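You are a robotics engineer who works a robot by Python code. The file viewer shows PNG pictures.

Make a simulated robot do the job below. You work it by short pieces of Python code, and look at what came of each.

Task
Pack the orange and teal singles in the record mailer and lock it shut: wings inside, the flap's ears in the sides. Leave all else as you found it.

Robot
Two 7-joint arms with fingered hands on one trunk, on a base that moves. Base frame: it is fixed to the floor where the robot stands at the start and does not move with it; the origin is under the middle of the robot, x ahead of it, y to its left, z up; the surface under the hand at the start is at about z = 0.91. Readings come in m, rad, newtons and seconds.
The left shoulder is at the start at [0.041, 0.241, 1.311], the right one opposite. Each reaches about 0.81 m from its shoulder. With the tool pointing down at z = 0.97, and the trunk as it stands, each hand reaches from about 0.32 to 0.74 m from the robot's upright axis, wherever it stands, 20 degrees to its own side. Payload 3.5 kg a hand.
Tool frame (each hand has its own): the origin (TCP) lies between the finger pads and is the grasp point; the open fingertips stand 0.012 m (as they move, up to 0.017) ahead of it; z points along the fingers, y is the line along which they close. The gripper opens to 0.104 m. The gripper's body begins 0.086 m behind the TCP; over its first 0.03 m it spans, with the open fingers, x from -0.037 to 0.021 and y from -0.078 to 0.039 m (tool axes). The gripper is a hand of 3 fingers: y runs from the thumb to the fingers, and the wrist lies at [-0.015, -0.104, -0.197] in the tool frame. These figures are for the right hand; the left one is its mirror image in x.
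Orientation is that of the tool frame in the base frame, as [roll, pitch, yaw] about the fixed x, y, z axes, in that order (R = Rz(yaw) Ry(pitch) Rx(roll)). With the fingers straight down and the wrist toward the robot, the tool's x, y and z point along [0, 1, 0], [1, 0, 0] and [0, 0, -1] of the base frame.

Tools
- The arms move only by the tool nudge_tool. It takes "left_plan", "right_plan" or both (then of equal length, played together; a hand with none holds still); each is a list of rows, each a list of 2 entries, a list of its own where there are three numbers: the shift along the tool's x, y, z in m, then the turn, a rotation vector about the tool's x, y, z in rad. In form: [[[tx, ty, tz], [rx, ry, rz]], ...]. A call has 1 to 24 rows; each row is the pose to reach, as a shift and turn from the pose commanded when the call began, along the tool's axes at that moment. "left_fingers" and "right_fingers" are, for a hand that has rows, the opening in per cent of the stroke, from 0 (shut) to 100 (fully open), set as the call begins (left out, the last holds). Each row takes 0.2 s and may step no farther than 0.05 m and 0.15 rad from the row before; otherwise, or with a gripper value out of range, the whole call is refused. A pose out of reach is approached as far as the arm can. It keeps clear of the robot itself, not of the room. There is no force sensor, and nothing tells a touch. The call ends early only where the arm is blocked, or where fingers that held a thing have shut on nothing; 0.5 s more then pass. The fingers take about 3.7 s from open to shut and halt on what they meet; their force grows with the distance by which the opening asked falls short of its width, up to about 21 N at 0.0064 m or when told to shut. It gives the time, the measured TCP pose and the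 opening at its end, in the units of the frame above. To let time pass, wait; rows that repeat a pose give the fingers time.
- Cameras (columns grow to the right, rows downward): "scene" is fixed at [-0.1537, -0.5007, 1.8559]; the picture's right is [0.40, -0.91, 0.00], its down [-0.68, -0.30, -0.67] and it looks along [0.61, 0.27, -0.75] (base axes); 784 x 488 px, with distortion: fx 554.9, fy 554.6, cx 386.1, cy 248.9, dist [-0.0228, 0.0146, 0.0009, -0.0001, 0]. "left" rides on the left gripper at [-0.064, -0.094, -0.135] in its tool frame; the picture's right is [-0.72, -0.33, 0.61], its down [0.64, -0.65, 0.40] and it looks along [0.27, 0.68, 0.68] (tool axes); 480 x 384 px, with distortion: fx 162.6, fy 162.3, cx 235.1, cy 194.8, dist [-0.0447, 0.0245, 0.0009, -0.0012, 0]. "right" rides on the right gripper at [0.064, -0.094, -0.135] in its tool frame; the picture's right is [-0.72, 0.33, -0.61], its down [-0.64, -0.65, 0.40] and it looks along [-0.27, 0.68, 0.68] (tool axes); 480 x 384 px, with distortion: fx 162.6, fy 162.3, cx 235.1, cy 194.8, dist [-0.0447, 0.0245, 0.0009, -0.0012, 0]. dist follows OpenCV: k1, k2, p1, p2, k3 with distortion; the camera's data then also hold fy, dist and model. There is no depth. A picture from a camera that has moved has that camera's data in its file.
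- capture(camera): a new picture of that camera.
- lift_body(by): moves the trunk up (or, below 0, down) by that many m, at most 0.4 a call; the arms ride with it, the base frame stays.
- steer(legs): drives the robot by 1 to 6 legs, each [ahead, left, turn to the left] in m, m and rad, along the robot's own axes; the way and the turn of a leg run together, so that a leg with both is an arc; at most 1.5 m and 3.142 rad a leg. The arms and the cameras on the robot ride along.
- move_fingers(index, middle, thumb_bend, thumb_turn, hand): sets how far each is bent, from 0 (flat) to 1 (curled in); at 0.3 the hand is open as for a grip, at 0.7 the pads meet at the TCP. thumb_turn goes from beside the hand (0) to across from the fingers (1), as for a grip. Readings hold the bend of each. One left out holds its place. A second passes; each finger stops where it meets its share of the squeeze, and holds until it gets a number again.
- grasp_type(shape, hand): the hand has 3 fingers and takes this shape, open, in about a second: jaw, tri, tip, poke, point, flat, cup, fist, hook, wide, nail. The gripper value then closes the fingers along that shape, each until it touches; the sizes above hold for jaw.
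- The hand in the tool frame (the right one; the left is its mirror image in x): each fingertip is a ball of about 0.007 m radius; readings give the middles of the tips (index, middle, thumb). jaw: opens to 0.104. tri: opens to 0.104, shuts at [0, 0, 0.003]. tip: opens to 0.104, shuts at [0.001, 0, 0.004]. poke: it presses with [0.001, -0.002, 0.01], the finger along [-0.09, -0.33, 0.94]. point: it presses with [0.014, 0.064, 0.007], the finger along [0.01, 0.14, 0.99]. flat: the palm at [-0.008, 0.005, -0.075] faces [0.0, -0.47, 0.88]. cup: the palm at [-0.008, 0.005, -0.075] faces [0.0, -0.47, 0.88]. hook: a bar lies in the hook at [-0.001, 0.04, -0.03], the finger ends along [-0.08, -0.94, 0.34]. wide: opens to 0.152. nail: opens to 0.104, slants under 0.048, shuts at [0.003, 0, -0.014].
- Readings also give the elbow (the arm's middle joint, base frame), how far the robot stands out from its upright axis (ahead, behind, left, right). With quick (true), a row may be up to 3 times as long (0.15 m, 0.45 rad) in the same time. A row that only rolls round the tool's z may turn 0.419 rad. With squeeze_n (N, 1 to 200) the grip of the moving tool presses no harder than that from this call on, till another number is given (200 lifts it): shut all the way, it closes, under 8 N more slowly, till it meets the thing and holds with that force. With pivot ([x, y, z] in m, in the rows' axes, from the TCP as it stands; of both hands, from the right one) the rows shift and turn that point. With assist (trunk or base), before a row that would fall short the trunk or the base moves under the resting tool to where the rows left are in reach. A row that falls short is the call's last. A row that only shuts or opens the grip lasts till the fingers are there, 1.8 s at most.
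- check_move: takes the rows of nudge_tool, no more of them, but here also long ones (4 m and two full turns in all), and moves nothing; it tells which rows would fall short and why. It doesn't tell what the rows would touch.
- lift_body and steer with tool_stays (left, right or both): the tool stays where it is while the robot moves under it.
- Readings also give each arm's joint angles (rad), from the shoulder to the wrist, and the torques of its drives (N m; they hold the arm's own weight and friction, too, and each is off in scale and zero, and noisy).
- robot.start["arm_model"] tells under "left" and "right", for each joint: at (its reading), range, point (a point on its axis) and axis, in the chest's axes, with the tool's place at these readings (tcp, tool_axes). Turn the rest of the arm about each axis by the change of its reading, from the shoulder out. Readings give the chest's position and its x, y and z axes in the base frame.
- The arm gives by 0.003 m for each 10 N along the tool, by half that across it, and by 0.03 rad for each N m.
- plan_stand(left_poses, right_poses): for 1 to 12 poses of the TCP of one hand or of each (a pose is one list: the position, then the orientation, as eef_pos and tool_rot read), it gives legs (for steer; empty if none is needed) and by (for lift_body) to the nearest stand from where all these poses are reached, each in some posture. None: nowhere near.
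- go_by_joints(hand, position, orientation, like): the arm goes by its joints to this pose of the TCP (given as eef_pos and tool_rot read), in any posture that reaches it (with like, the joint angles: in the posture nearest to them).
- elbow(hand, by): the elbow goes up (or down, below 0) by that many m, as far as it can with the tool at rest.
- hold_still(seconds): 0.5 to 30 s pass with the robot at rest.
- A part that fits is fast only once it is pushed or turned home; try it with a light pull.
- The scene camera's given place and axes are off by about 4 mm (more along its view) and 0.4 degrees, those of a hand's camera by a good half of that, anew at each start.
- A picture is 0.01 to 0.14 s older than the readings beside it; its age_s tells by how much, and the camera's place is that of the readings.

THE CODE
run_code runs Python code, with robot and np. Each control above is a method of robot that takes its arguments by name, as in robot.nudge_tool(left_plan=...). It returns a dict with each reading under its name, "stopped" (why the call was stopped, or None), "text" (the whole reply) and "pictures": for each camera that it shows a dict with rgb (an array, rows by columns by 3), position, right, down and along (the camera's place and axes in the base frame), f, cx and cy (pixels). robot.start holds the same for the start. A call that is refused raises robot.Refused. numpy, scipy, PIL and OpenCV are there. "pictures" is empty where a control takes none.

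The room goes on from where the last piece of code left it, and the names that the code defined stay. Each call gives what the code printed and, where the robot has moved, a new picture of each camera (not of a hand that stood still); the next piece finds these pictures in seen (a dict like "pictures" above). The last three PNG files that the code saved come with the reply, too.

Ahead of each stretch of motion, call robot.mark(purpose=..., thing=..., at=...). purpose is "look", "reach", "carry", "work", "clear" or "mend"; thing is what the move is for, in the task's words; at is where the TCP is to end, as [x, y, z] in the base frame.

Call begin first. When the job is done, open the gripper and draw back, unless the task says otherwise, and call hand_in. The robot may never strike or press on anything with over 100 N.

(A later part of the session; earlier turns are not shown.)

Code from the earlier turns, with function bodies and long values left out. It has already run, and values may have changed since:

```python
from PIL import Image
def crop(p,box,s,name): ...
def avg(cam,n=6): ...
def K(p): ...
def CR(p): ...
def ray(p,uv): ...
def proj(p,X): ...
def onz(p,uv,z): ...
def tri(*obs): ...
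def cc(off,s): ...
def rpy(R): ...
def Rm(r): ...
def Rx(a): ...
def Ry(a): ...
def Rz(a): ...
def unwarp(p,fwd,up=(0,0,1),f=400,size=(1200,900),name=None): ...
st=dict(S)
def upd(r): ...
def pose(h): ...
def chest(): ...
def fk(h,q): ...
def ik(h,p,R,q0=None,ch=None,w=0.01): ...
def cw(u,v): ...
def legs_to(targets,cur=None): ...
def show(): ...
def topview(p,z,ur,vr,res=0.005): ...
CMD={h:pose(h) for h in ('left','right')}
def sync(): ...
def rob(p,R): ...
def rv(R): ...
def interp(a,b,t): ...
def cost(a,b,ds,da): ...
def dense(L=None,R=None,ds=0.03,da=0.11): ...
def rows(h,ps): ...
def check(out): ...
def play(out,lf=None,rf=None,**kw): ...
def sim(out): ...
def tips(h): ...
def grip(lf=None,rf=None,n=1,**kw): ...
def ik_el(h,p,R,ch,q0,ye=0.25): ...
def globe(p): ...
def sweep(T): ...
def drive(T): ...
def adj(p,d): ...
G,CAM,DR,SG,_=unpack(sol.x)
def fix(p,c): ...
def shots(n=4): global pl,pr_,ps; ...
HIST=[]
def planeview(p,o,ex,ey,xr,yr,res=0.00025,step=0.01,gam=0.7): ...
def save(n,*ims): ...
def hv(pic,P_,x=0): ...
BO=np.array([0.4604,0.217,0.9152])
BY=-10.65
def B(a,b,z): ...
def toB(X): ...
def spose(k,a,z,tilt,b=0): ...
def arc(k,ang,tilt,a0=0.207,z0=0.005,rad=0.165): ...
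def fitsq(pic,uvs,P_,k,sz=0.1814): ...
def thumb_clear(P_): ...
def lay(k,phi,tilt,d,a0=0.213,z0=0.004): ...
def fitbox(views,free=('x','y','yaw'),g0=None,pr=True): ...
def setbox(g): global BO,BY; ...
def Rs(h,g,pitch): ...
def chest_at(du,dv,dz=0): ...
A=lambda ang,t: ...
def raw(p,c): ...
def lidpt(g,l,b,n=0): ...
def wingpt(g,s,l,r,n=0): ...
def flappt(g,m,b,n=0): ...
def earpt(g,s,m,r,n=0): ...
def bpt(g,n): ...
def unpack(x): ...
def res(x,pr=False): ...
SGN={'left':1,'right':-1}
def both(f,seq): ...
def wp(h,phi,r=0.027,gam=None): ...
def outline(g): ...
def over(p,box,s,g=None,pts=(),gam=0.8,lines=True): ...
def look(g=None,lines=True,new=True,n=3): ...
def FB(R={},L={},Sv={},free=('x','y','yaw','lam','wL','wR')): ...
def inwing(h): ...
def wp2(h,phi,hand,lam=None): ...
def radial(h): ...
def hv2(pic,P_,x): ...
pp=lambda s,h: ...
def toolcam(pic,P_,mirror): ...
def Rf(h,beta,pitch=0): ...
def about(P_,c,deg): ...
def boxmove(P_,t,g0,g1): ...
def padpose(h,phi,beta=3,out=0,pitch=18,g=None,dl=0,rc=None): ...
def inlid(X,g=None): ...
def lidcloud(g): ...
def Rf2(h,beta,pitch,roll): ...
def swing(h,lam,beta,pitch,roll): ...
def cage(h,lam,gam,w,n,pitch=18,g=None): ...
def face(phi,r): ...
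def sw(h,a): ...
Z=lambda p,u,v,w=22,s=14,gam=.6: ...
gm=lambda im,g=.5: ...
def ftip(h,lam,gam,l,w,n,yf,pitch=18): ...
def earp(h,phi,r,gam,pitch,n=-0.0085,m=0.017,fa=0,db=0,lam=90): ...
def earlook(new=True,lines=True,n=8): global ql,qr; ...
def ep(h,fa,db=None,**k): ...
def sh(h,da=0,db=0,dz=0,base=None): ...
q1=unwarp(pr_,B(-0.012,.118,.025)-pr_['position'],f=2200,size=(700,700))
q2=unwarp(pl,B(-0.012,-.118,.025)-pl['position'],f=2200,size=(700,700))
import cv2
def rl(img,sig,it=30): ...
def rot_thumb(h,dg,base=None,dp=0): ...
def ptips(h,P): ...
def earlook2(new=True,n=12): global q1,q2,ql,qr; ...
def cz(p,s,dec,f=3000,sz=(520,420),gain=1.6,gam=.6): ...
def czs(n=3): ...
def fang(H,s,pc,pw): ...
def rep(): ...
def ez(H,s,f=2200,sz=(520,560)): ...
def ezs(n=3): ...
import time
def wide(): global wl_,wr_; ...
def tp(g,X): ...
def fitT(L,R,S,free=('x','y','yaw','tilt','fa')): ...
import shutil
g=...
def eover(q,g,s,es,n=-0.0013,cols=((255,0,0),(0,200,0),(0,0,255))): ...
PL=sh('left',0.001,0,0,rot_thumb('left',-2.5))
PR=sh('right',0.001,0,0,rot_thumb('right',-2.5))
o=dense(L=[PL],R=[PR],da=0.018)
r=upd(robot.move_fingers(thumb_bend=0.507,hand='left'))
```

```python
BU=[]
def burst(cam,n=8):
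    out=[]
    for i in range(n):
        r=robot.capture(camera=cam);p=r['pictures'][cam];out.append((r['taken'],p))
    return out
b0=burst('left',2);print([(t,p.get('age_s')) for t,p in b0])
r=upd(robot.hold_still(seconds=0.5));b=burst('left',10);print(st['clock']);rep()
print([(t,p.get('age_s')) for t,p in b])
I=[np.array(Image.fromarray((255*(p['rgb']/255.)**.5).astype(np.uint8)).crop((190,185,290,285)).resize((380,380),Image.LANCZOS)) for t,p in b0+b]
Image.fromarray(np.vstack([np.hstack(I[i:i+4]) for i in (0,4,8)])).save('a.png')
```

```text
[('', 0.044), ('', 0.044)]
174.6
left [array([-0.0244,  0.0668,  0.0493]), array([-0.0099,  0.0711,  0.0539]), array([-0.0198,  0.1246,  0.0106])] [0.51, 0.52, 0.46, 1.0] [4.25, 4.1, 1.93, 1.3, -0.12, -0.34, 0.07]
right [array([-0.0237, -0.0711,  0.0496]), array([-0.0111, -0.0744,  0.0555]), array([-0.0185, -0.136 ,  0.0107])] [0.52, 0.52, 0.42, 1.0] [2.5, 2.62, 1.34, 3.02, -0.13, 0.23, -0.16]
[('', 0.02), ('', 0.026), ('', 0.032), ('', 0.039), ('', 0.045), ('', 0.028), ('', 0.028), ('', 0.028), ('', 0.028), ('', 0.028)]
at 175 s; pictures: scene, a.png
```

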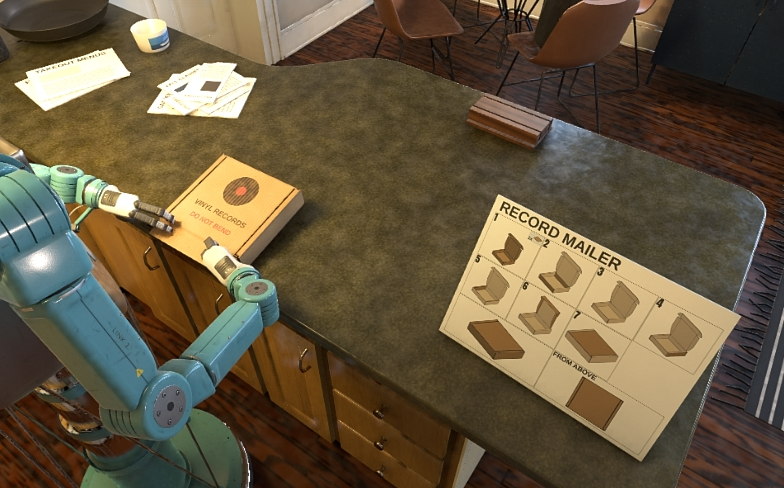

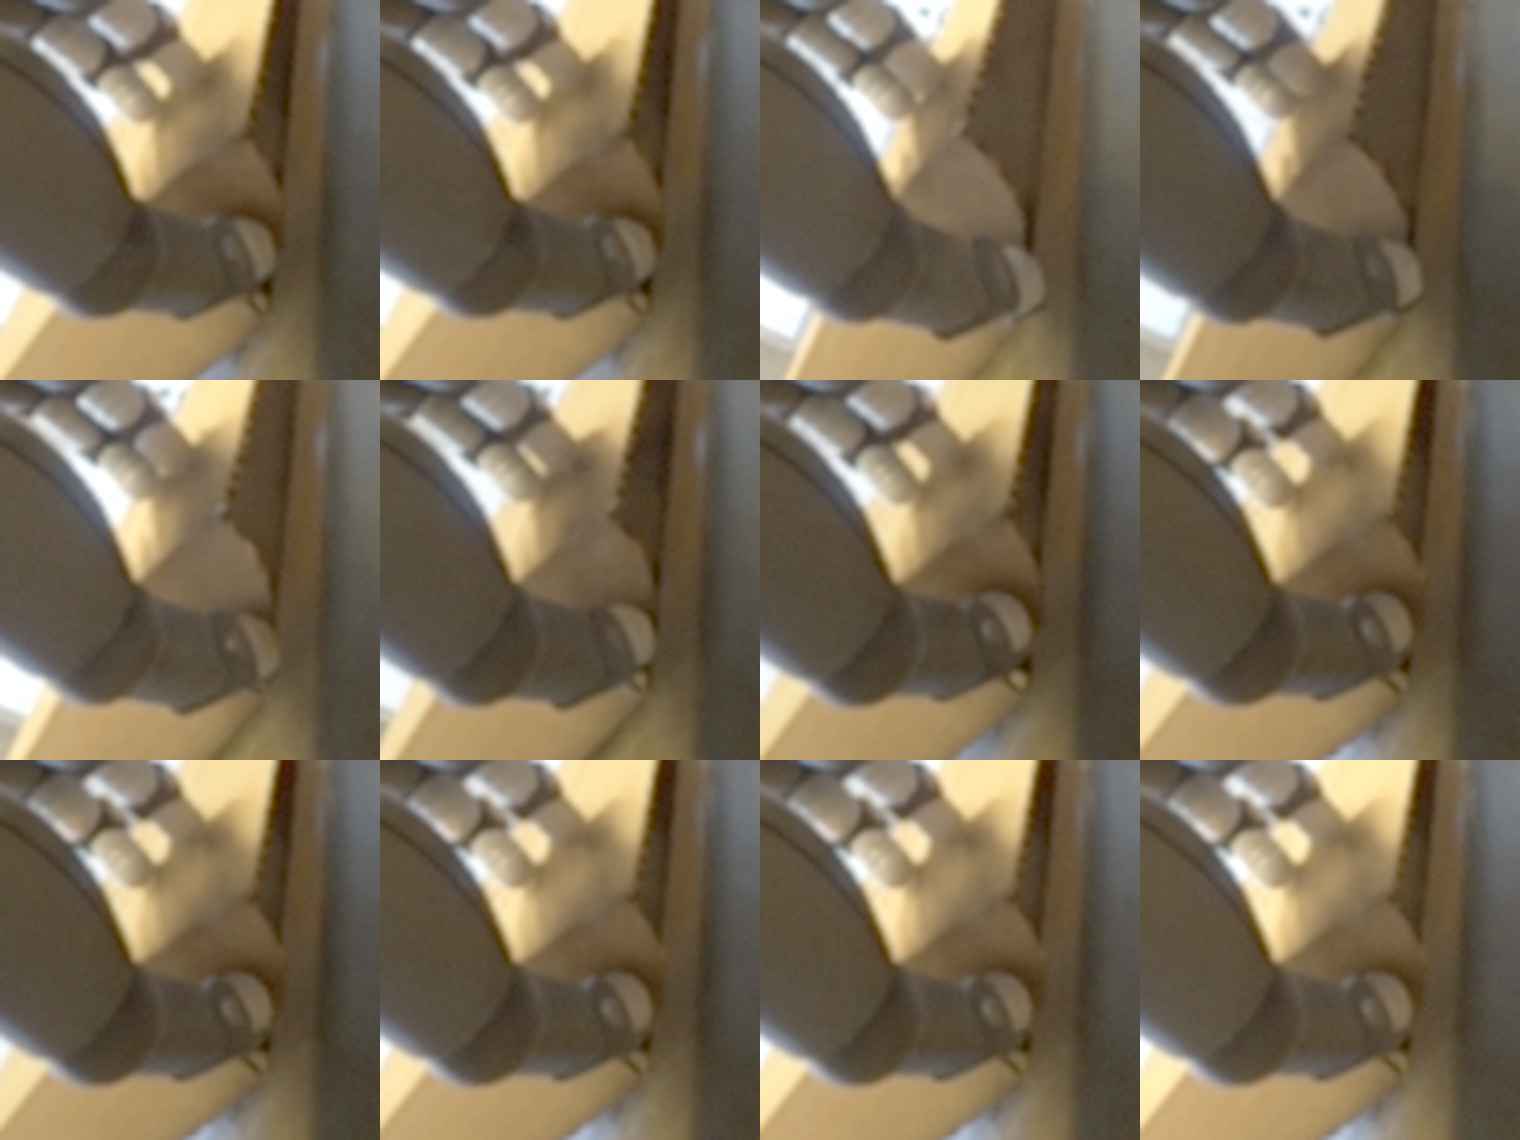

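```python
PL=sh('left',0.001,0,0.0015,rot_thumb('left',-1.5));PR=sh('right',0.003,0,0.002,rot_thumb('right',-1.5))
o=dense(L=[PL],R=[PR],da=0.018)
robot.mark(purpose='mend',thing="the flap's ears",at=[float(x) for x in o['right'][-1][0]])
play(o,squeeze_n=1)
def bshow(n=4,name='b.png'):
    b=[[robot.capture(camera=c)['pictures'][c] for c in ('left','right')] for i in range(n)]
    f=lambda p,bx:np.array(Image.fromarray((255*(p['rgb']/255.)**.5).astype(np.uint8)).crop(bx).resize((380,380),Image.LANCZOS))
    Image.fromarray(np.vstack([np.hstack([f(x[0],(190,185,290,285)) for x in b]),np.hstack([f(x[1],(180,185,280,285)) for x in b])])).save(name)
    print([[p.get('age_s') for p in x] for x in b])
bshow(4,'d.png');rep()
time.sleep(1);earlook2();shutil.copy('a.png','e.png');wide();shutil.copy('d.png','b.png');shutil.copy('e.png','c.png')
```

```text
left err mm [ 1.7 -1.5  1.3] rad 0.008 w 0.0479
right err mm [0.3 1.2 1.6] rad 0.003 w 0.0607
[[0.027, 0.024], [0.027, 0.024], [0.027, 0.024], [0.027, 0.024]]
left [array([-0.0249,  0.0658,  0.0476]), array([-0.0074,  0.0738,  0.0566]), array([-0.0183,  0.1203,  0.0172])] [0.51, 0.52, 0.5, 1.0] [4.28, 3.83, 1.65, 1.9, 0.02, 0.06, 0.14]
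right [array([-0.0237, -0.0714,  0.0488]), array([-0.0082, -0.0769,  0.0567]), array([-0.0161, -0.1352,  0.0102])] [0.52, 0.52, 0.42, 1.0] [2.77, 2.23, 0.78, 3.83, 0.05, 0.08, -0.05]
at 176 s; pictures: scene, right, left, a.png, b.png, c.png
```

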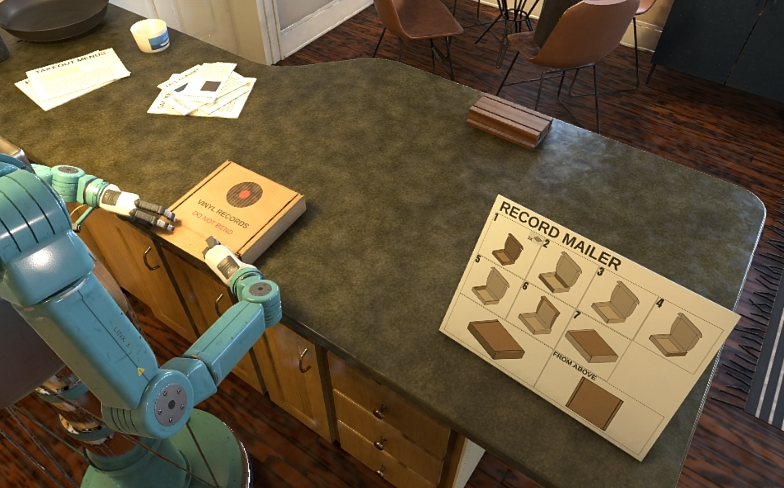

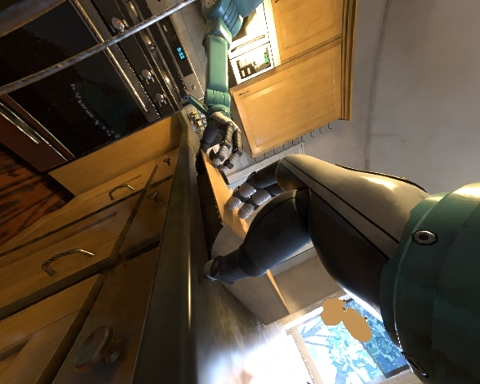

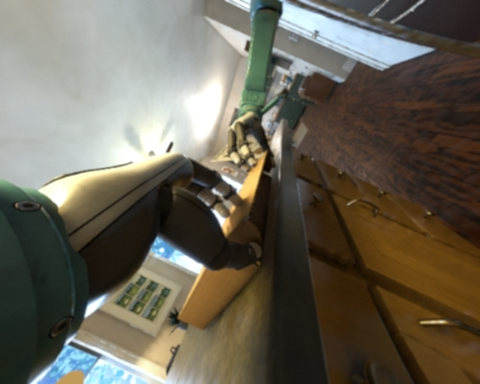

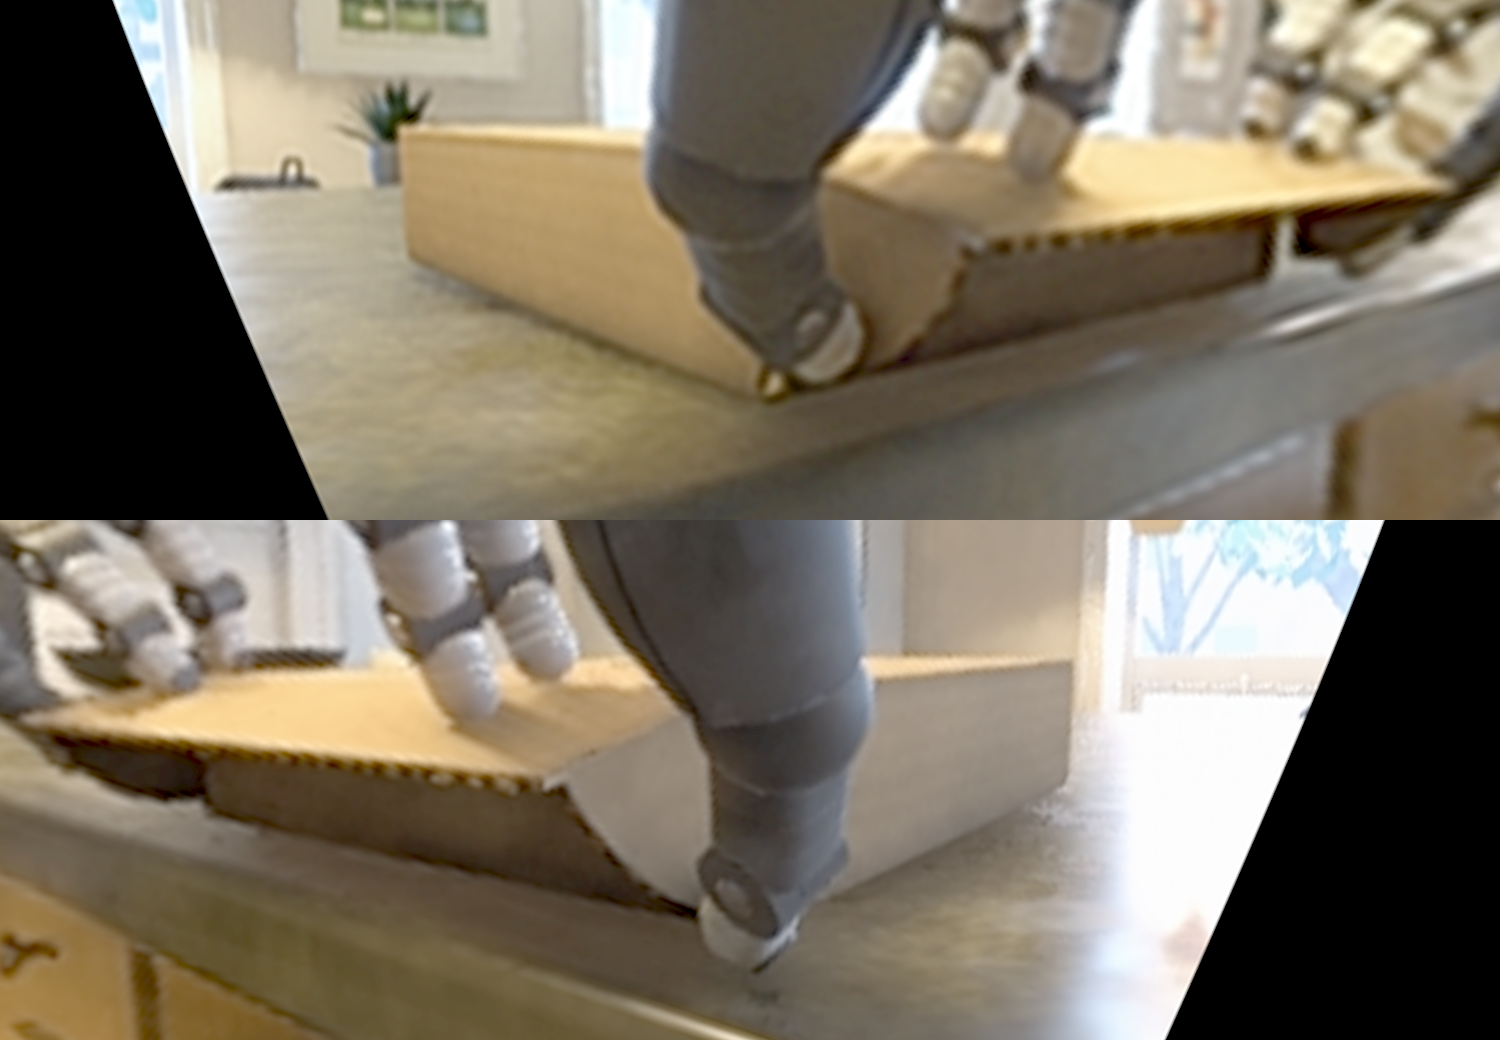

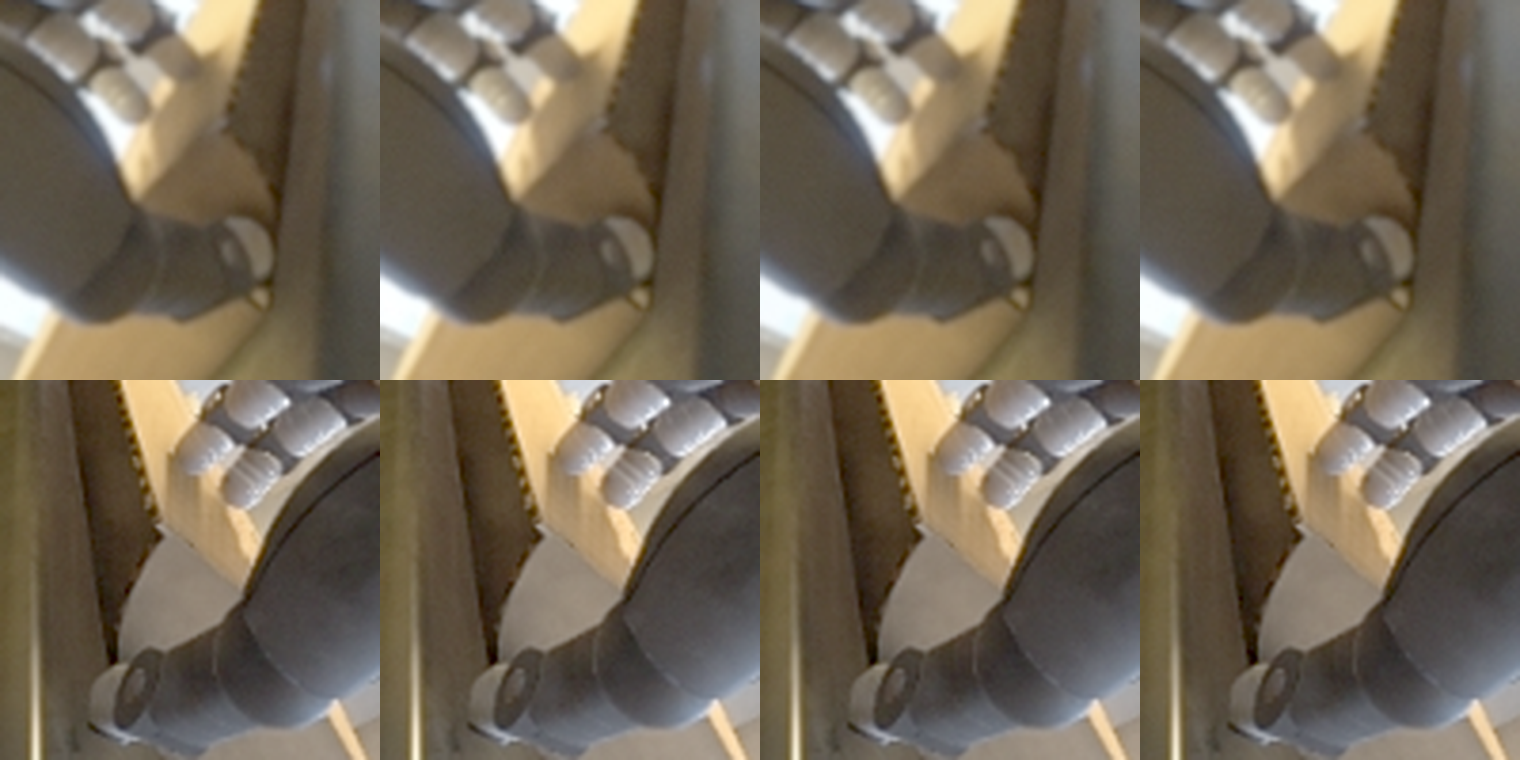

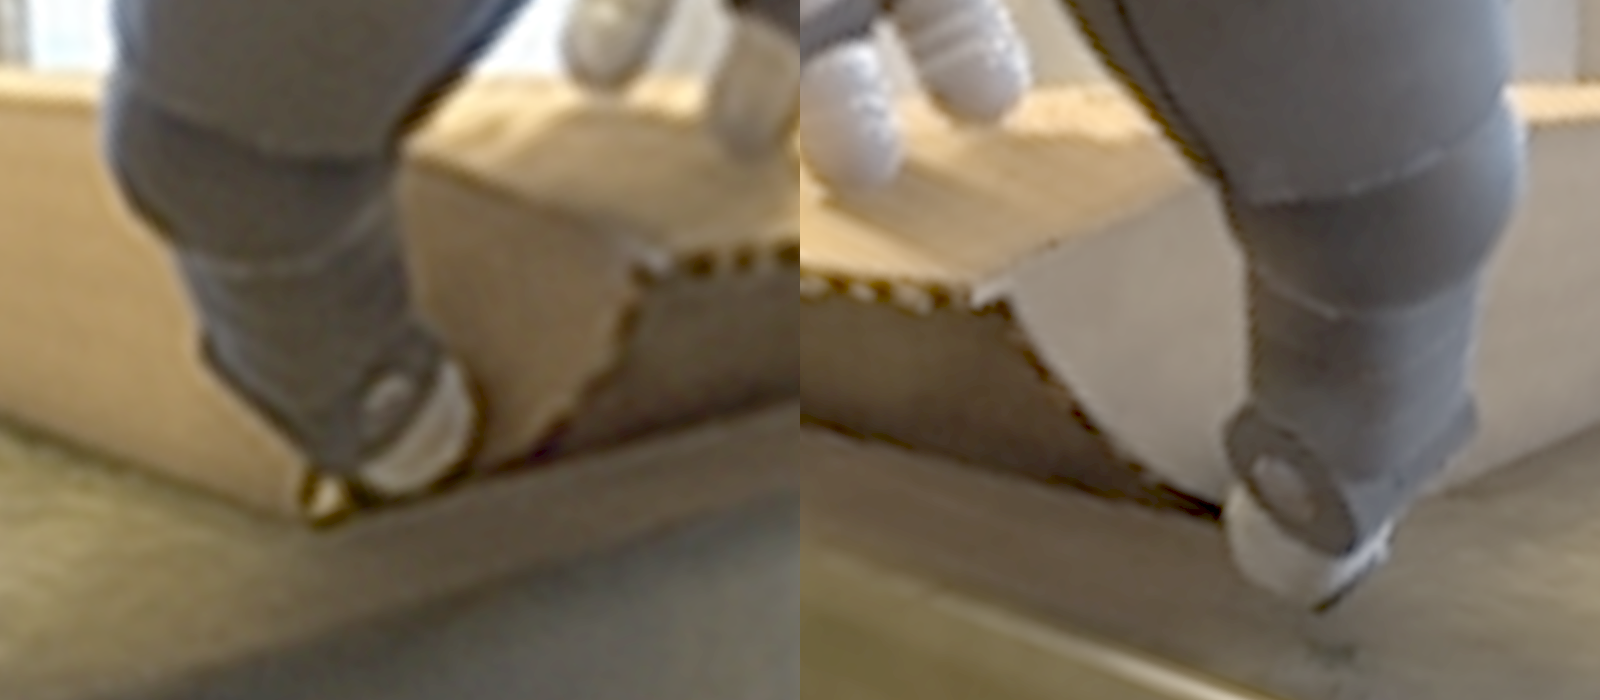

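```python
g=fitT(dict(BtL=(400,128),BbL=(409,258),FbL=(757,402),topL=(968,250),topR=(1456,185),FbR=(1272,278)),dict(BtR=(1073,660),BbR=(1067,783),topR=(562,788),topL=(25,724),FbL=(203,812)),{})
print(toB(np.array([g['x'],g['y'],g['z']])))
save('a.png',eover(ql,g,1,(80,90,100)),eover(qr,g,-1,(70,80,90)))
save('b.png',over(q1,(0,0,700,600),1,lines=False,gam=.45),over(q2,(0,0,700,600),1,lines=False,gam=.45))
# external force estimate from torques
from scipy.spatial.transform import Rotation as Rot
def jac(h,s):
    m=robot.start['arm_model'][h];q=np.array(s[h+'_joint angles'])-m['at'];P=np.array(m['point'],float);A=np.array(m['axis'],float);T=np.array(m['tcp'],float)
    for i in range(7):
        Q=Rot.from_rotvec(A[i]*q[i]).as_matrix();c=P[i].copy()
        P[i+1:]=(P[i+1:]-c)@Q.T+c;A[i+1:]=A[i+1:]@Q.T;T=Q@(T-c)+c
    C=np.array(s['chest axes']).T;return P@C.T,A@C.T,C@T
def greg(h,s):
    P,A,T=jac(h,s);pts=[(2,P[2]),(3,P[3]),(4,P[4]),(5,P[5]),(6,P[6]),(7,T)]
    return np.array([[A[i]@np.cross(X-P[i],[0,0,1]) if i<k else 0 for k,X in pts] for i in range(7)])
for h in ('left','right'):
    S=[H[3] for H in HIST if H[3]['clock']<155.5 and h+'_joint torques' in H[3]]
    Xm=np.vstack([np.hstack([greg(h,s),np.eye(7)]) for s in S]);y=np.hstack([s[h+'_joint torques'] for s in S]);w=np.linalg.lstsq(Xm,y,rcond=1e-3)[0]
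    print(h,w.round(1),(Xm@w-y).reshape(-1,7).std(0).round(2))
    for H in HIST[-14:]:
        s=H[3];P,A,T=jac(h,s);J=np.cross(A,T-P);e=np.hstack([greg(h,s),np.eye(7)])@w-s[h+'_joint torques'];W=np.array([1,1,1.5,1.5,4,4,4])
        print(s['clock'],(Rz(-BY)@np.linalg.lstsq(J*W[:,None],e*W,rcond=None)[0]).round(1))
```

```text
{'x': np.float64(0.4464), 'y': np.float64(0.2135), 'yaw': np.float64(-8.6013), 'tilt': np.float64(1.8846), 'fa': np.float64(13.0764)} [ 1.3  1.8  0.3  0.2 -0.9  0.3  3.1  1.9 -2.1  3.3 -0.1  1.8 -1.2 -0.3 -0.7 -1.2 -1.9 -3.3  2.6 -0.5  2.3 -0.6]
[0.0066 0.0001 0.    ]
left [-66.1  72.  -30.3   0.1  23.8  -0.6   1.   -0.8  -0.8  -0.8  -0.   -0.2   0.1] [0.93 0.93 0.74 0.48 0.27 0.18 0.12]
156.1 [ 1.4 -0.2  3.3]
156.1 [ 1.4 -0.2  3.3]
157.1 [0.3 1.3 5.2]
158.7 [0.2 0.4 5.2]
159.8 [-1.9  3.2  6.8]
163.1 [-2.9 -0.8  5.3]
164.4 [-1.4  0.7  3.7]
164.4 [-1.4  0.7  3.7]
166.7 [-0.7  1.2  4.4]
168.8 [-1.9  0.5  6.7]
170.2 [-3.7 -0.6  5.5]
171.3 [-0.3 -1.7  4.1]
173.0 [-0.2 -1.4  6. ]
176.3 [0.4 0.2 3.8]
right [-96.6  40.1  21.8   4.4  -1.4   5.4  -0.5  -1.4  -0.9   0.6  -0.1  -0.1  -0.2] [0.65 1.1  0.43 0.56 0.25 0.34 0.16]
156.1 [0.9 0.6 1.2]
156.1 [0.9 0.6 1.2]
157.1 [-0.9 -1.5  5.4]
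158.7 [-0.8 -1.   5.2]
159.8 [-0.4  0.7  4.9]
163.1 [-0.3  3.6  7.4]
164.4 [-0.7  3.1  8.5]
164.4 [-0.7  3.1  8.5]
166.7 [-0.4  1.7  7.1]
168.8 [-0.5 -0.5  6.6]
170.2 [-1.5  4.4  7.5]
171.3 [-1.1  1.5  7.3]
173.0 [-2.4  0.6  3.6]
176.3 [-0.7 -0.2  4. ]
at 176 s; pictures: a.png, b.png
```

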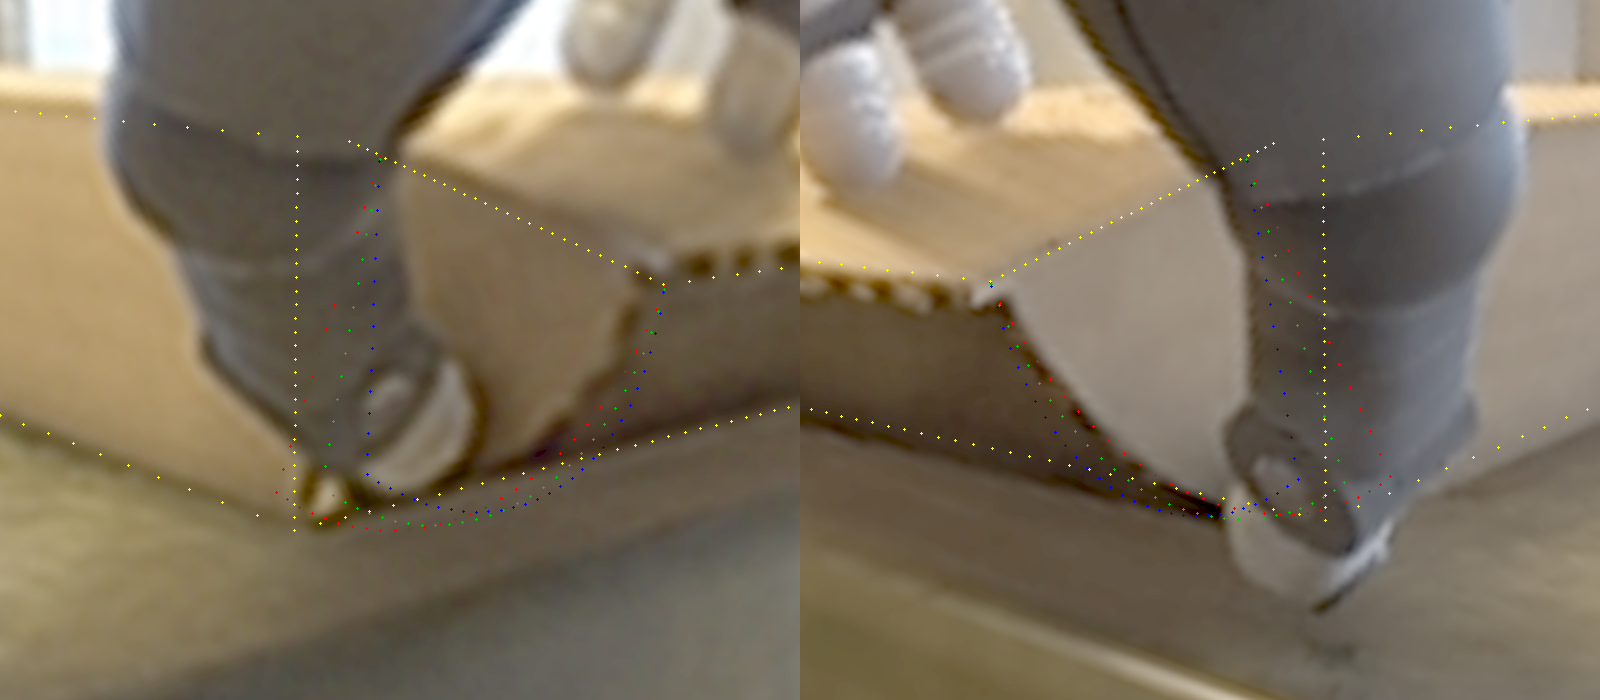

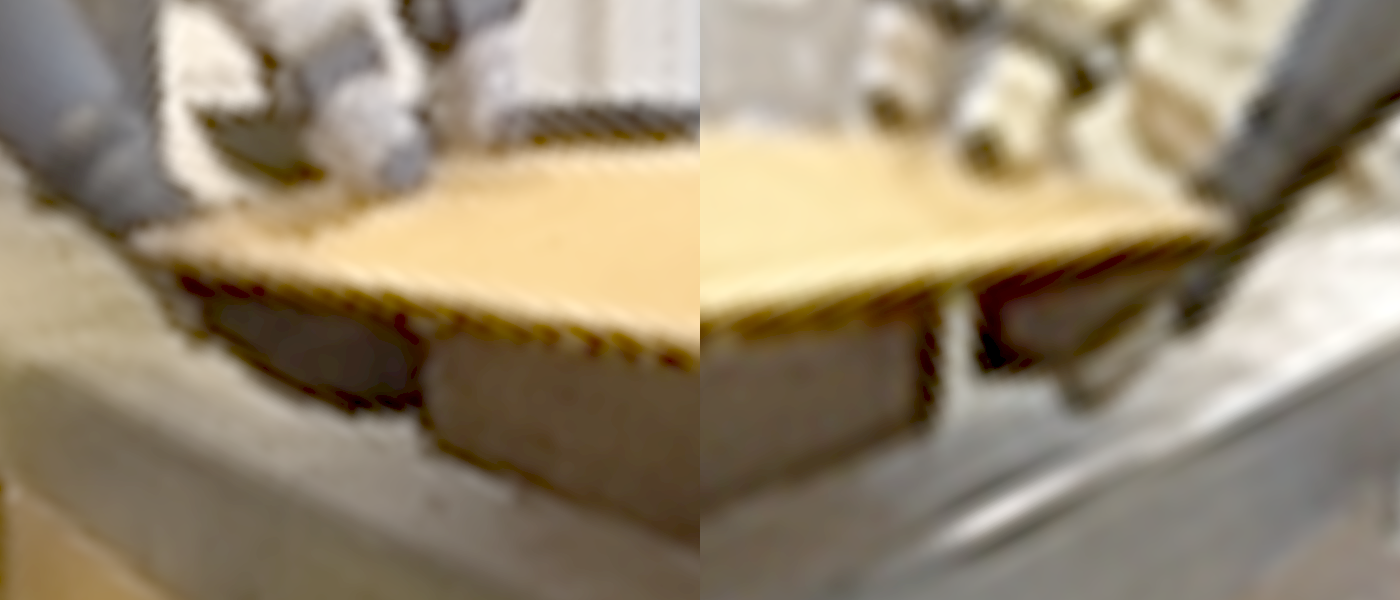

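```python
G.update(x=g['x'],y=g['y'],yaw=g['yaw']);setbox(G);print(BO,BY);rep()
def Rh(h,gam,pitch,dp): return Rz(BY)@Ry(-dp)@Ry(-90)@Rz(-BY)@Rs(h,gam,pitch)
def thp(h,a,b,z,R,ty): return B(a,SGN[h]*b,z)-R@[0,ty,0.003],R
def ftips(h,P,iy,my): return [toB(P[0]+P[1]@t).round(4) for t in ([-SGN[h]*.006,iy,.004],[SGN[h]*.011,my,.004])]
def campred(h,H,P):
    s=H[3];p=H[0] if h=='left' else H[1];p0=np.array(s[h+'_eef_pos']);R0=Rot.from_euler('xyz',s[h+'_tool_rot']).as_matrix();Q=P[1]@R0.T
    return dict(p,position=P[0]+Q@(p['position']-p0),right=Q@p['right'],down=Q@p['down'],along=Q@p['along'])
def pview(h,H,P,fa=17):
    c=campred(h,H,P);q=unwarp(c,B(-0.012,SGN[h]*.118,.024)-c['position'],f=1000,size=(500,480));return eover(q,dict(G,fa=fa,tilt=0),SGN[h],(90,))
H42=[H for H in HIST if H[3]['clock']==163.1][0]
C=[('right',H42,thp('right',-.015,.122,.022,Rh('right',135,28,-28),-.031),.031),('right',H42,thp('right',-.016,.122,.022,Rh('right',135,45,-35),-.031),.031),('right',HIST[-1],thp('right',-.016,.122,.022,Rh('right',123,45,-35),-.043),.031),
   ('left',HIST[-1],thp('left',-.021,.122,.022,Rh('left',120,15,25),-.033),.032),('left',HIST[-1],thp('left',-.021,.122,.022,Rh('left',120,25,25),-.033),.032),('left',HIST[-1],thp('left',-.021,.122,.022,Rh('left',120,8,25),-.033),.032)]
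I=[]
for h,H,P,y in C:
    print(h,ftips(h,P,y,y),'cam',toB(campred(h,H,P)['position']).round(3),'turn',np.degrees(np.linalg.norm(rv(P[1].T@CMD[h][1]))).round(1),(Rz(-BY)@P[1]).T.round(2).tolist());I.append(pview(h,H,P))
    print(check(dense(**{h[0].upper():[P]})))
Image.fromarray(np.vstack([np.hstack(I[:3]),np.hstack(I[3:])])).save('a.png')
```

```text
[0.4464 0.2135 0.9115] -8.60126396377481
left [array([-0.0302,  0.0663,  0.0476]), array([-0.0126,  0.0739,  0.0566]), array([-0.0226,  0.1206,  0.0172])] [0.51, 0.52, 0.5, 1.0] [4.28, 3.83, 1.65, 1.9, 0.02, 0.06, 0.14]
right [array([-0.0316, -0.0709,  0.0488]), array([-0.0162, -0.0767,  0.0567]), array([-0.0253, -0.1349,  0.0102])] [0.52, 0.52, 0.42, 1.0] [2.77, 2.23, 0.78, 3.83, 0.05, 0.08, -0.05]
right [array([ 0.0001, -0.0755,  0.0607]), array([ 0.016 , -0.0812,  0.0586])] cam [-0.111 -0.232  0.095] turn 29.3 [[-0.94, 0.33, 0.12], [0.33, 0.71, 0.62], [0.12, 0.62, -0.77]]
5 rows; every row is in reach
right fingertips at the last pose, as now bent (base frame): [[0.433, 0.139, 0.97], [0.45, 0.131, 0.969], [0.41, 0.085, 0.924]]
True
right [array([ 0.0042, -0.0747,  0.0571]), array([ 0.019 , -0.0832,  0.0571])] cam [-0.136 -0.204  0.096] turn 25.6 [[-0.87, 0.5, -0.0], [0.41, 0.71, 0.58], [0.29, 0.5, -0.82]]
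5 rows; every row is in reach
right fingertips at the last pose, as now bent (base frame): [[0.437, 0.14, 0.966], [0.452, 0.128, 0.968], [0.408, 0.085, 0.925]]
True
right [array([ 0.0152, -0.0775,  0.0727]), array([ 0.0288, -0.0876,  0.0711])] cam [-0.141 -0.192  0.09 ] turn 32.7 [[-0.8, 0.59, 0.09], [0.48, 0.54, 0.69], [0.36, 0.59, -0.72]]
6 rows; every row is in reach
right fingertips at the last pose, as now bent (base frame): [[0.448, 0.136, 0.982], [0.461, 0.122, 0.982], [0.413, 0.092, 0.932]]
True
left [array([-0.0493,  0.0873,  0.0695]), array([-0.0353,  0.0911,  0.0785])] cam [-0.108  0.255 -0.015] turn 30.2 [[0.82, 0.22, 0.53], [-0.37, -0.5, 0.78], [0.44, -0.84, -0.33]]
5 rows; every row is in reach
left fingertips at the last pose, as now bent (base frame): [[0.41, 0.306, 0.978], [0.428, 0.311, 0.989], [0.444, 0.337, 0.934]]
True
left [array([-0.0486,  0.0865,  0.0693]), array([-0.0362,  0.0927,  0.0791])] cam [-0.121  0.239 -0.031] turn 33.3 [[0.73, 0.37, 0.57], [-0.37, -0.5, 0.78], [0.57, -0.78, -0.23]]
6 rows; every row is in reach
left fingertips at the last pose, as now bent (base frame): [[0.411, 0.305, 0.978], [0.427, 0.313, 0.989], [0.443, 0.337, 0.934]]
True
left [array([-0.0497,  0.0879,  0.0697]), array([-0.0349,  0.09  ,  0.0779])] cam [-0.097  0.264 -0.004] turn 29.8 [[0.87, 0.12, 0.48], [-0.37, -0.5, 0.78], [0.34, -0.86, -0.39]]
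5 rows; every row is in reach
left fingertips at the last pose, as now bent (base frame): [[0.41, 0.307, 0.978], [0.428, 0.309, 0.988], [0.444, 0.337, 0.934]]
True
at 176 s; pictures: scene, a.png
```

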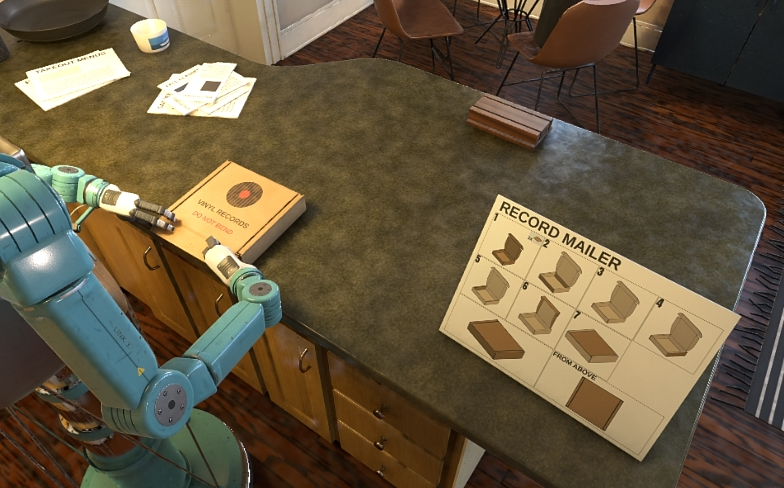

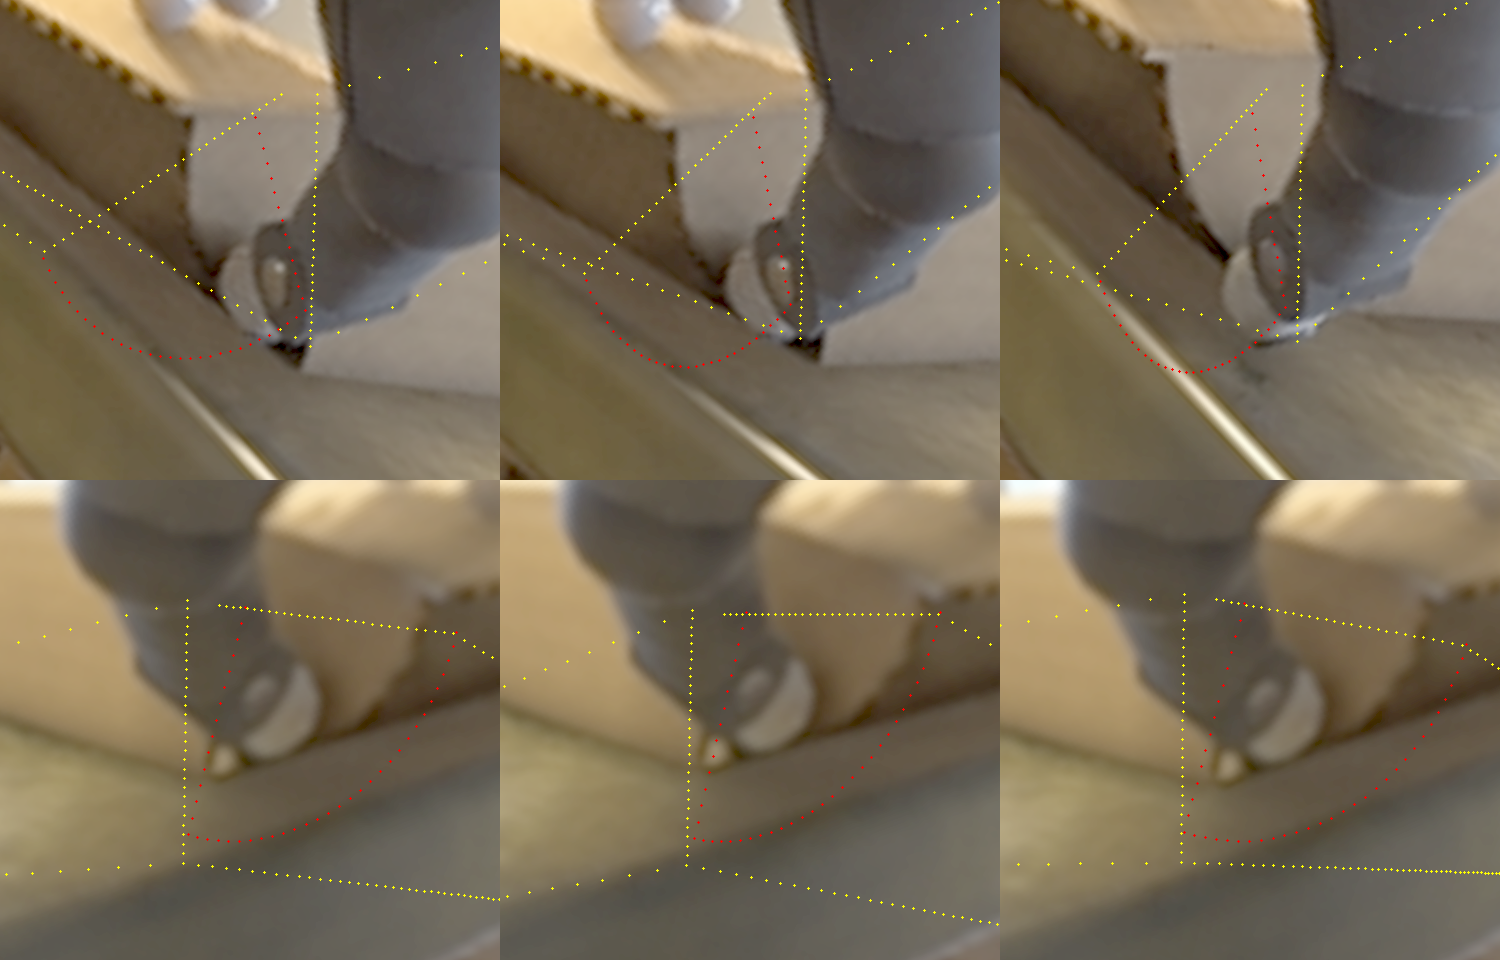

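```python
C=[('right',HIST[-1],thp('right',-.018,.122,.023,Rh('right',149,28,-32),-.043),.031),('right',HIST[-1],thp('right',-.018,.122,.023,Rh('right',148,45,-32),-.043),.031),('right',HIST[-1],thp('right',-.018,.122,.023,Rh('right',145,58,-38),-.043),.031),
   ('left',HIST[-1],thp('left',-.022,.122,.021,Rh('left',152,15,20),-.033),.032),('left',HIST[-1],thp('left',-.022,.122,.021,Rh('left',152,28,22),-.033),.032),('left',HIST[-1],thp('left',-.022,.122,.021,Rh('left',152,20,28),-.033),.032)]
I=[]
for h,H,P,y in C:
    print(h,ftips(h,P,y,y),'cam',toB(campred(h,H,P)['position']).round(3),'wrist',toB(P[0]+P[1]@[SGN[h]*.015,-.104,-.197]).round(3),'turn',np.degrees(np.linalg.norm(rv(P[1].T@CMD[h][1]))).round(1),(Rz(-BY)@P[1]).T.round(2).tolist());I.append(pview(h,H,P))
    check(dense(**{h[0].upper():[P]}))
Image.fromarray(np.vstack([np.hstack(I[:3]),np.hstack(I[3:])])).save('a.png')
```

```text
right [array([-0.0036, -0.0567,  0.0552]), array([ 0.0128, -0.0608,  0.053 ])] cam [-0.094 -0.213  0.13 ] wrist [-0.02  -0.269  0.173] turn 32.4 [[-0.96, 0.24, 0.13], [0.27, 0.86, 0.44], [-0.0, 0.45, -0.89]]
6 rows; every row is in reach
right fingertips at the last pose, as now bent (base frame): [[0.432, 0.158, 0.965], [0.45, 0.151, 0.964], [0.412, 0.093, 0.933]]
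right [array([-0.0024, -0.0566,  0.0546]), array([ 0.0132, -0.063 ,  0.0568])] cam [-0.13  -0.193  0.111] wrist [-0.078 -0.254  0.174] turn 20.2 [[-0.92, 0.37, -0.13], [0.28, 0.85, 0.45], [0.28, 0.37, -0.88]]
4 rows; every row is in reach
right fingertips at the last pose, as now bent (base frame): [[0.433, 0.158, 0.964], [0.45, 0.149, 0.968], [0.412, 0.093, 0.934]]
right [array([ 0.0035, -0.0582,  0.0543]), array([ 0.0178, -0.0664,  0.058 ])] cam [-0.146 -0.174  0.103] wrist [-0.107 -0.24   0.172] turn 21.1 [[-0.85, 0.49, -0.22], [0.35, 0.82, 0.45], [0.4, 0.3, -0.86]]
4 rows; every row is in reach
right fingertips at the last pose, as now bent (base frame): [[0.439, 0.156, 0.963], [0.454, 0.145, 0.969], [0.412, 0.092, 0.934]]
left [array([-0.0369,  0.0634,  0.0457]), array([-0.0228,  0.0655,  0.055 ])] cam [-0.136  0.233  0.057] wrist [-0.105  0.277  0.14 ] turn 13.1 [[0.83, 0.12, 0.55], [-0.16, -0.88, 0.44], [0.53, -0.45, -0.71]]
3 rows; every row is in reach
left fingertips at the last pose, as now bent (base frame): [[0.419, 0.282, 0.954], [0.436, 0.284, 0.967], [0.443, 0.336, 0.933]]
left [array([-0.0367,  0.0629,  0.0445]), array([-0.0254,  0.0666,  0.0566])] cam [-0.151  0.222  0.025] wrist [-0.145  0.271  0.11 ] turn 23.3 [[0.66, 0.22, 0.72], [-0.18, -0.88, 0.44], [0.73, -0.41, -0.55]]
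4 rows; every row is in reach
left fingertips at the last pose, as now bent (base frame): [[0.42, 0.281, 0.953], [0.433, 0.285, 0.968], [0.442, 0.336, 0.933]]
left [array([-0.0398,  0.0632,  0.0431]), array([-0.0281,  0.0659,  0.0552])] cam [-0.145  0.229  0.03 ] wrist [-0.134  0.275  0.117] turn 22.8 [[0.69, 0.16, 0.71], [-0.22, -0.88, 0.41], [0.69, -0.44, -0.57]]
4 rows; every row is in reach
left fingertips at the last pose, as now bent (base frame): [[0.417, 0.282, 0.951], [0.431, 0.285, 0.967], [0.442, 0.336, 0.933]]
at 176 s; pictures: scene, a.png
```

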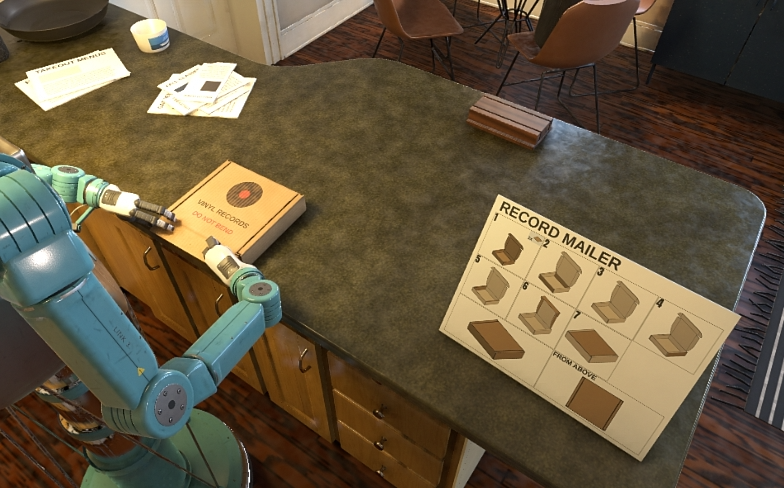

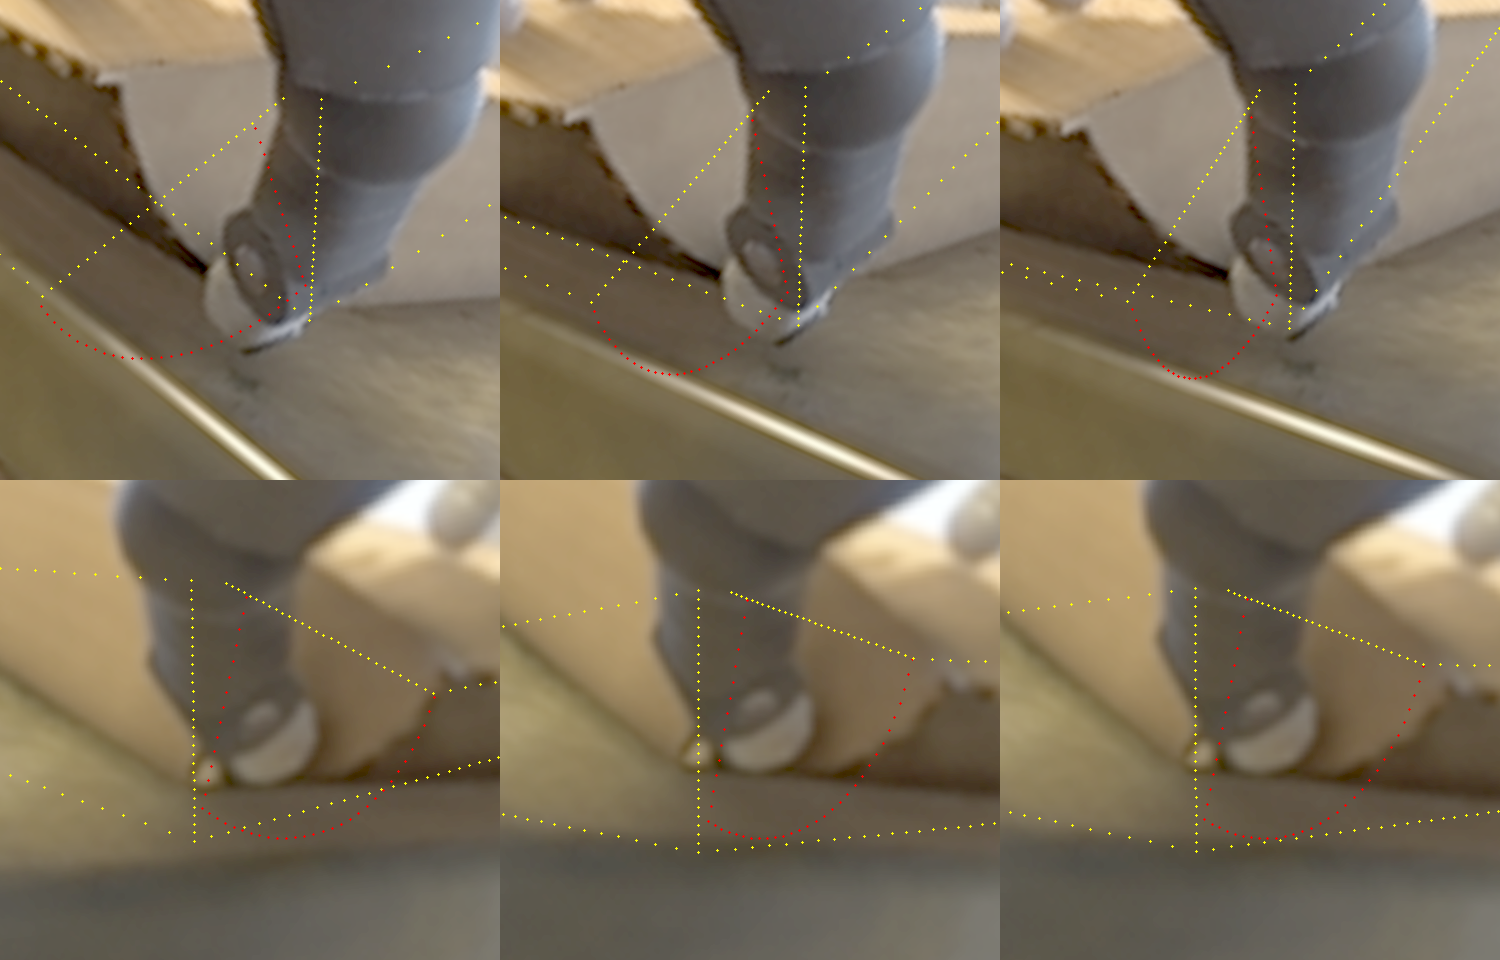

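```python
W=[thp('right',-.025,.135,.020,Rh('right',140,32,-4),-.039),thp('right',-.020,.129,.026,Rh('right',135,40,-22),-.031),thp('right',-.017,.1215,.0235,Rh('right',134,45,-37),-.031)]
o=dense(R=W,ds=.008,da=.08);print(len(o['right']))
for P in o['right']: print(ftips('right',P,.031,.031))
assert check(o)
robot.mark(purpose='mend',thing="the flap's right ear and the lid",at=[float(x) for x in W[-1][0]])
play(o,rf=44,squeeze_n=8);rep()
def L3():
    time.sleep(.5);earlook2();shutil.copy('a.png','e.png');wide();shutil.copy('e.png','c.png')
L3()
```

```text
9
[array([-0.029 , -0.0753,  0.0558]), array([-0.0142, -0.0807,  0.0619])]
[array([-0.0266, -0.0788,  0.0621]), array([-0.0118, -0.0846,  0.068 ])]
[array([-0.0221, -0.0795,  0.063 ]), array([-0.0071, -0.0858,  0.068 ])]
[array([-0.0176, -0.0802,  0.0638]), array([-0.0025, -0.087 ,  0.0679])]
[array([-0.013 , -0.081 ,  0.0645]), array([ 0.002 , -0.0883,  0.0677])]
[array([-0.0085, -0.0819,  0.0651]), array([ 0.0065, -0.0896,  0.0674])]
[array([-0.004 , -0.0795,  0.063 ]), array([ 0.011 , -0.0875,  0.0643])]
[array([ 0.0005, -0.0772,  0.0608]), array([ 0.0153, -0.0855,  0.0612])]
[array([ 0.0049, -0.0749,  0.0585]), array([ 0.0196, -0.0835,  0.0579])]
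9 rows; every row is in reach
right fingertips at the last pose, as now bent (base frame): [[0.438, 0.14, 0.968], [0.453, 0.128, 0.969], [0.406, 0.085, 0.927]]
right err mm [ 1.5 -0.1 -0.1] rad 0.005 w 0.0467
left [array([-0.0291,  0.064 ,  0.0504]), array([-0.0129,  0.0744,  0.0571]), array([-0.0238,  0.1214,  0.0167])] [0.49, 0.52, 0.5, 1.0] [4.37, 3.8, 1.51, 1.69, -0.03, 0.0, 0.07]
right [array([ 0.0068, -0.0756,  0.0581]), array([ 0.0207, -0.0842,  0.0567]), array([-0.0167, -0.1221,  0.0244])] [0.52, 0.52, 0.5, 1.0] [5.05, 2.12, 2.04, 5.24, 0.88, -0.02, -0.08]
at 179 s; pictures: scene, right, left, e.png, a.png, c.png
```

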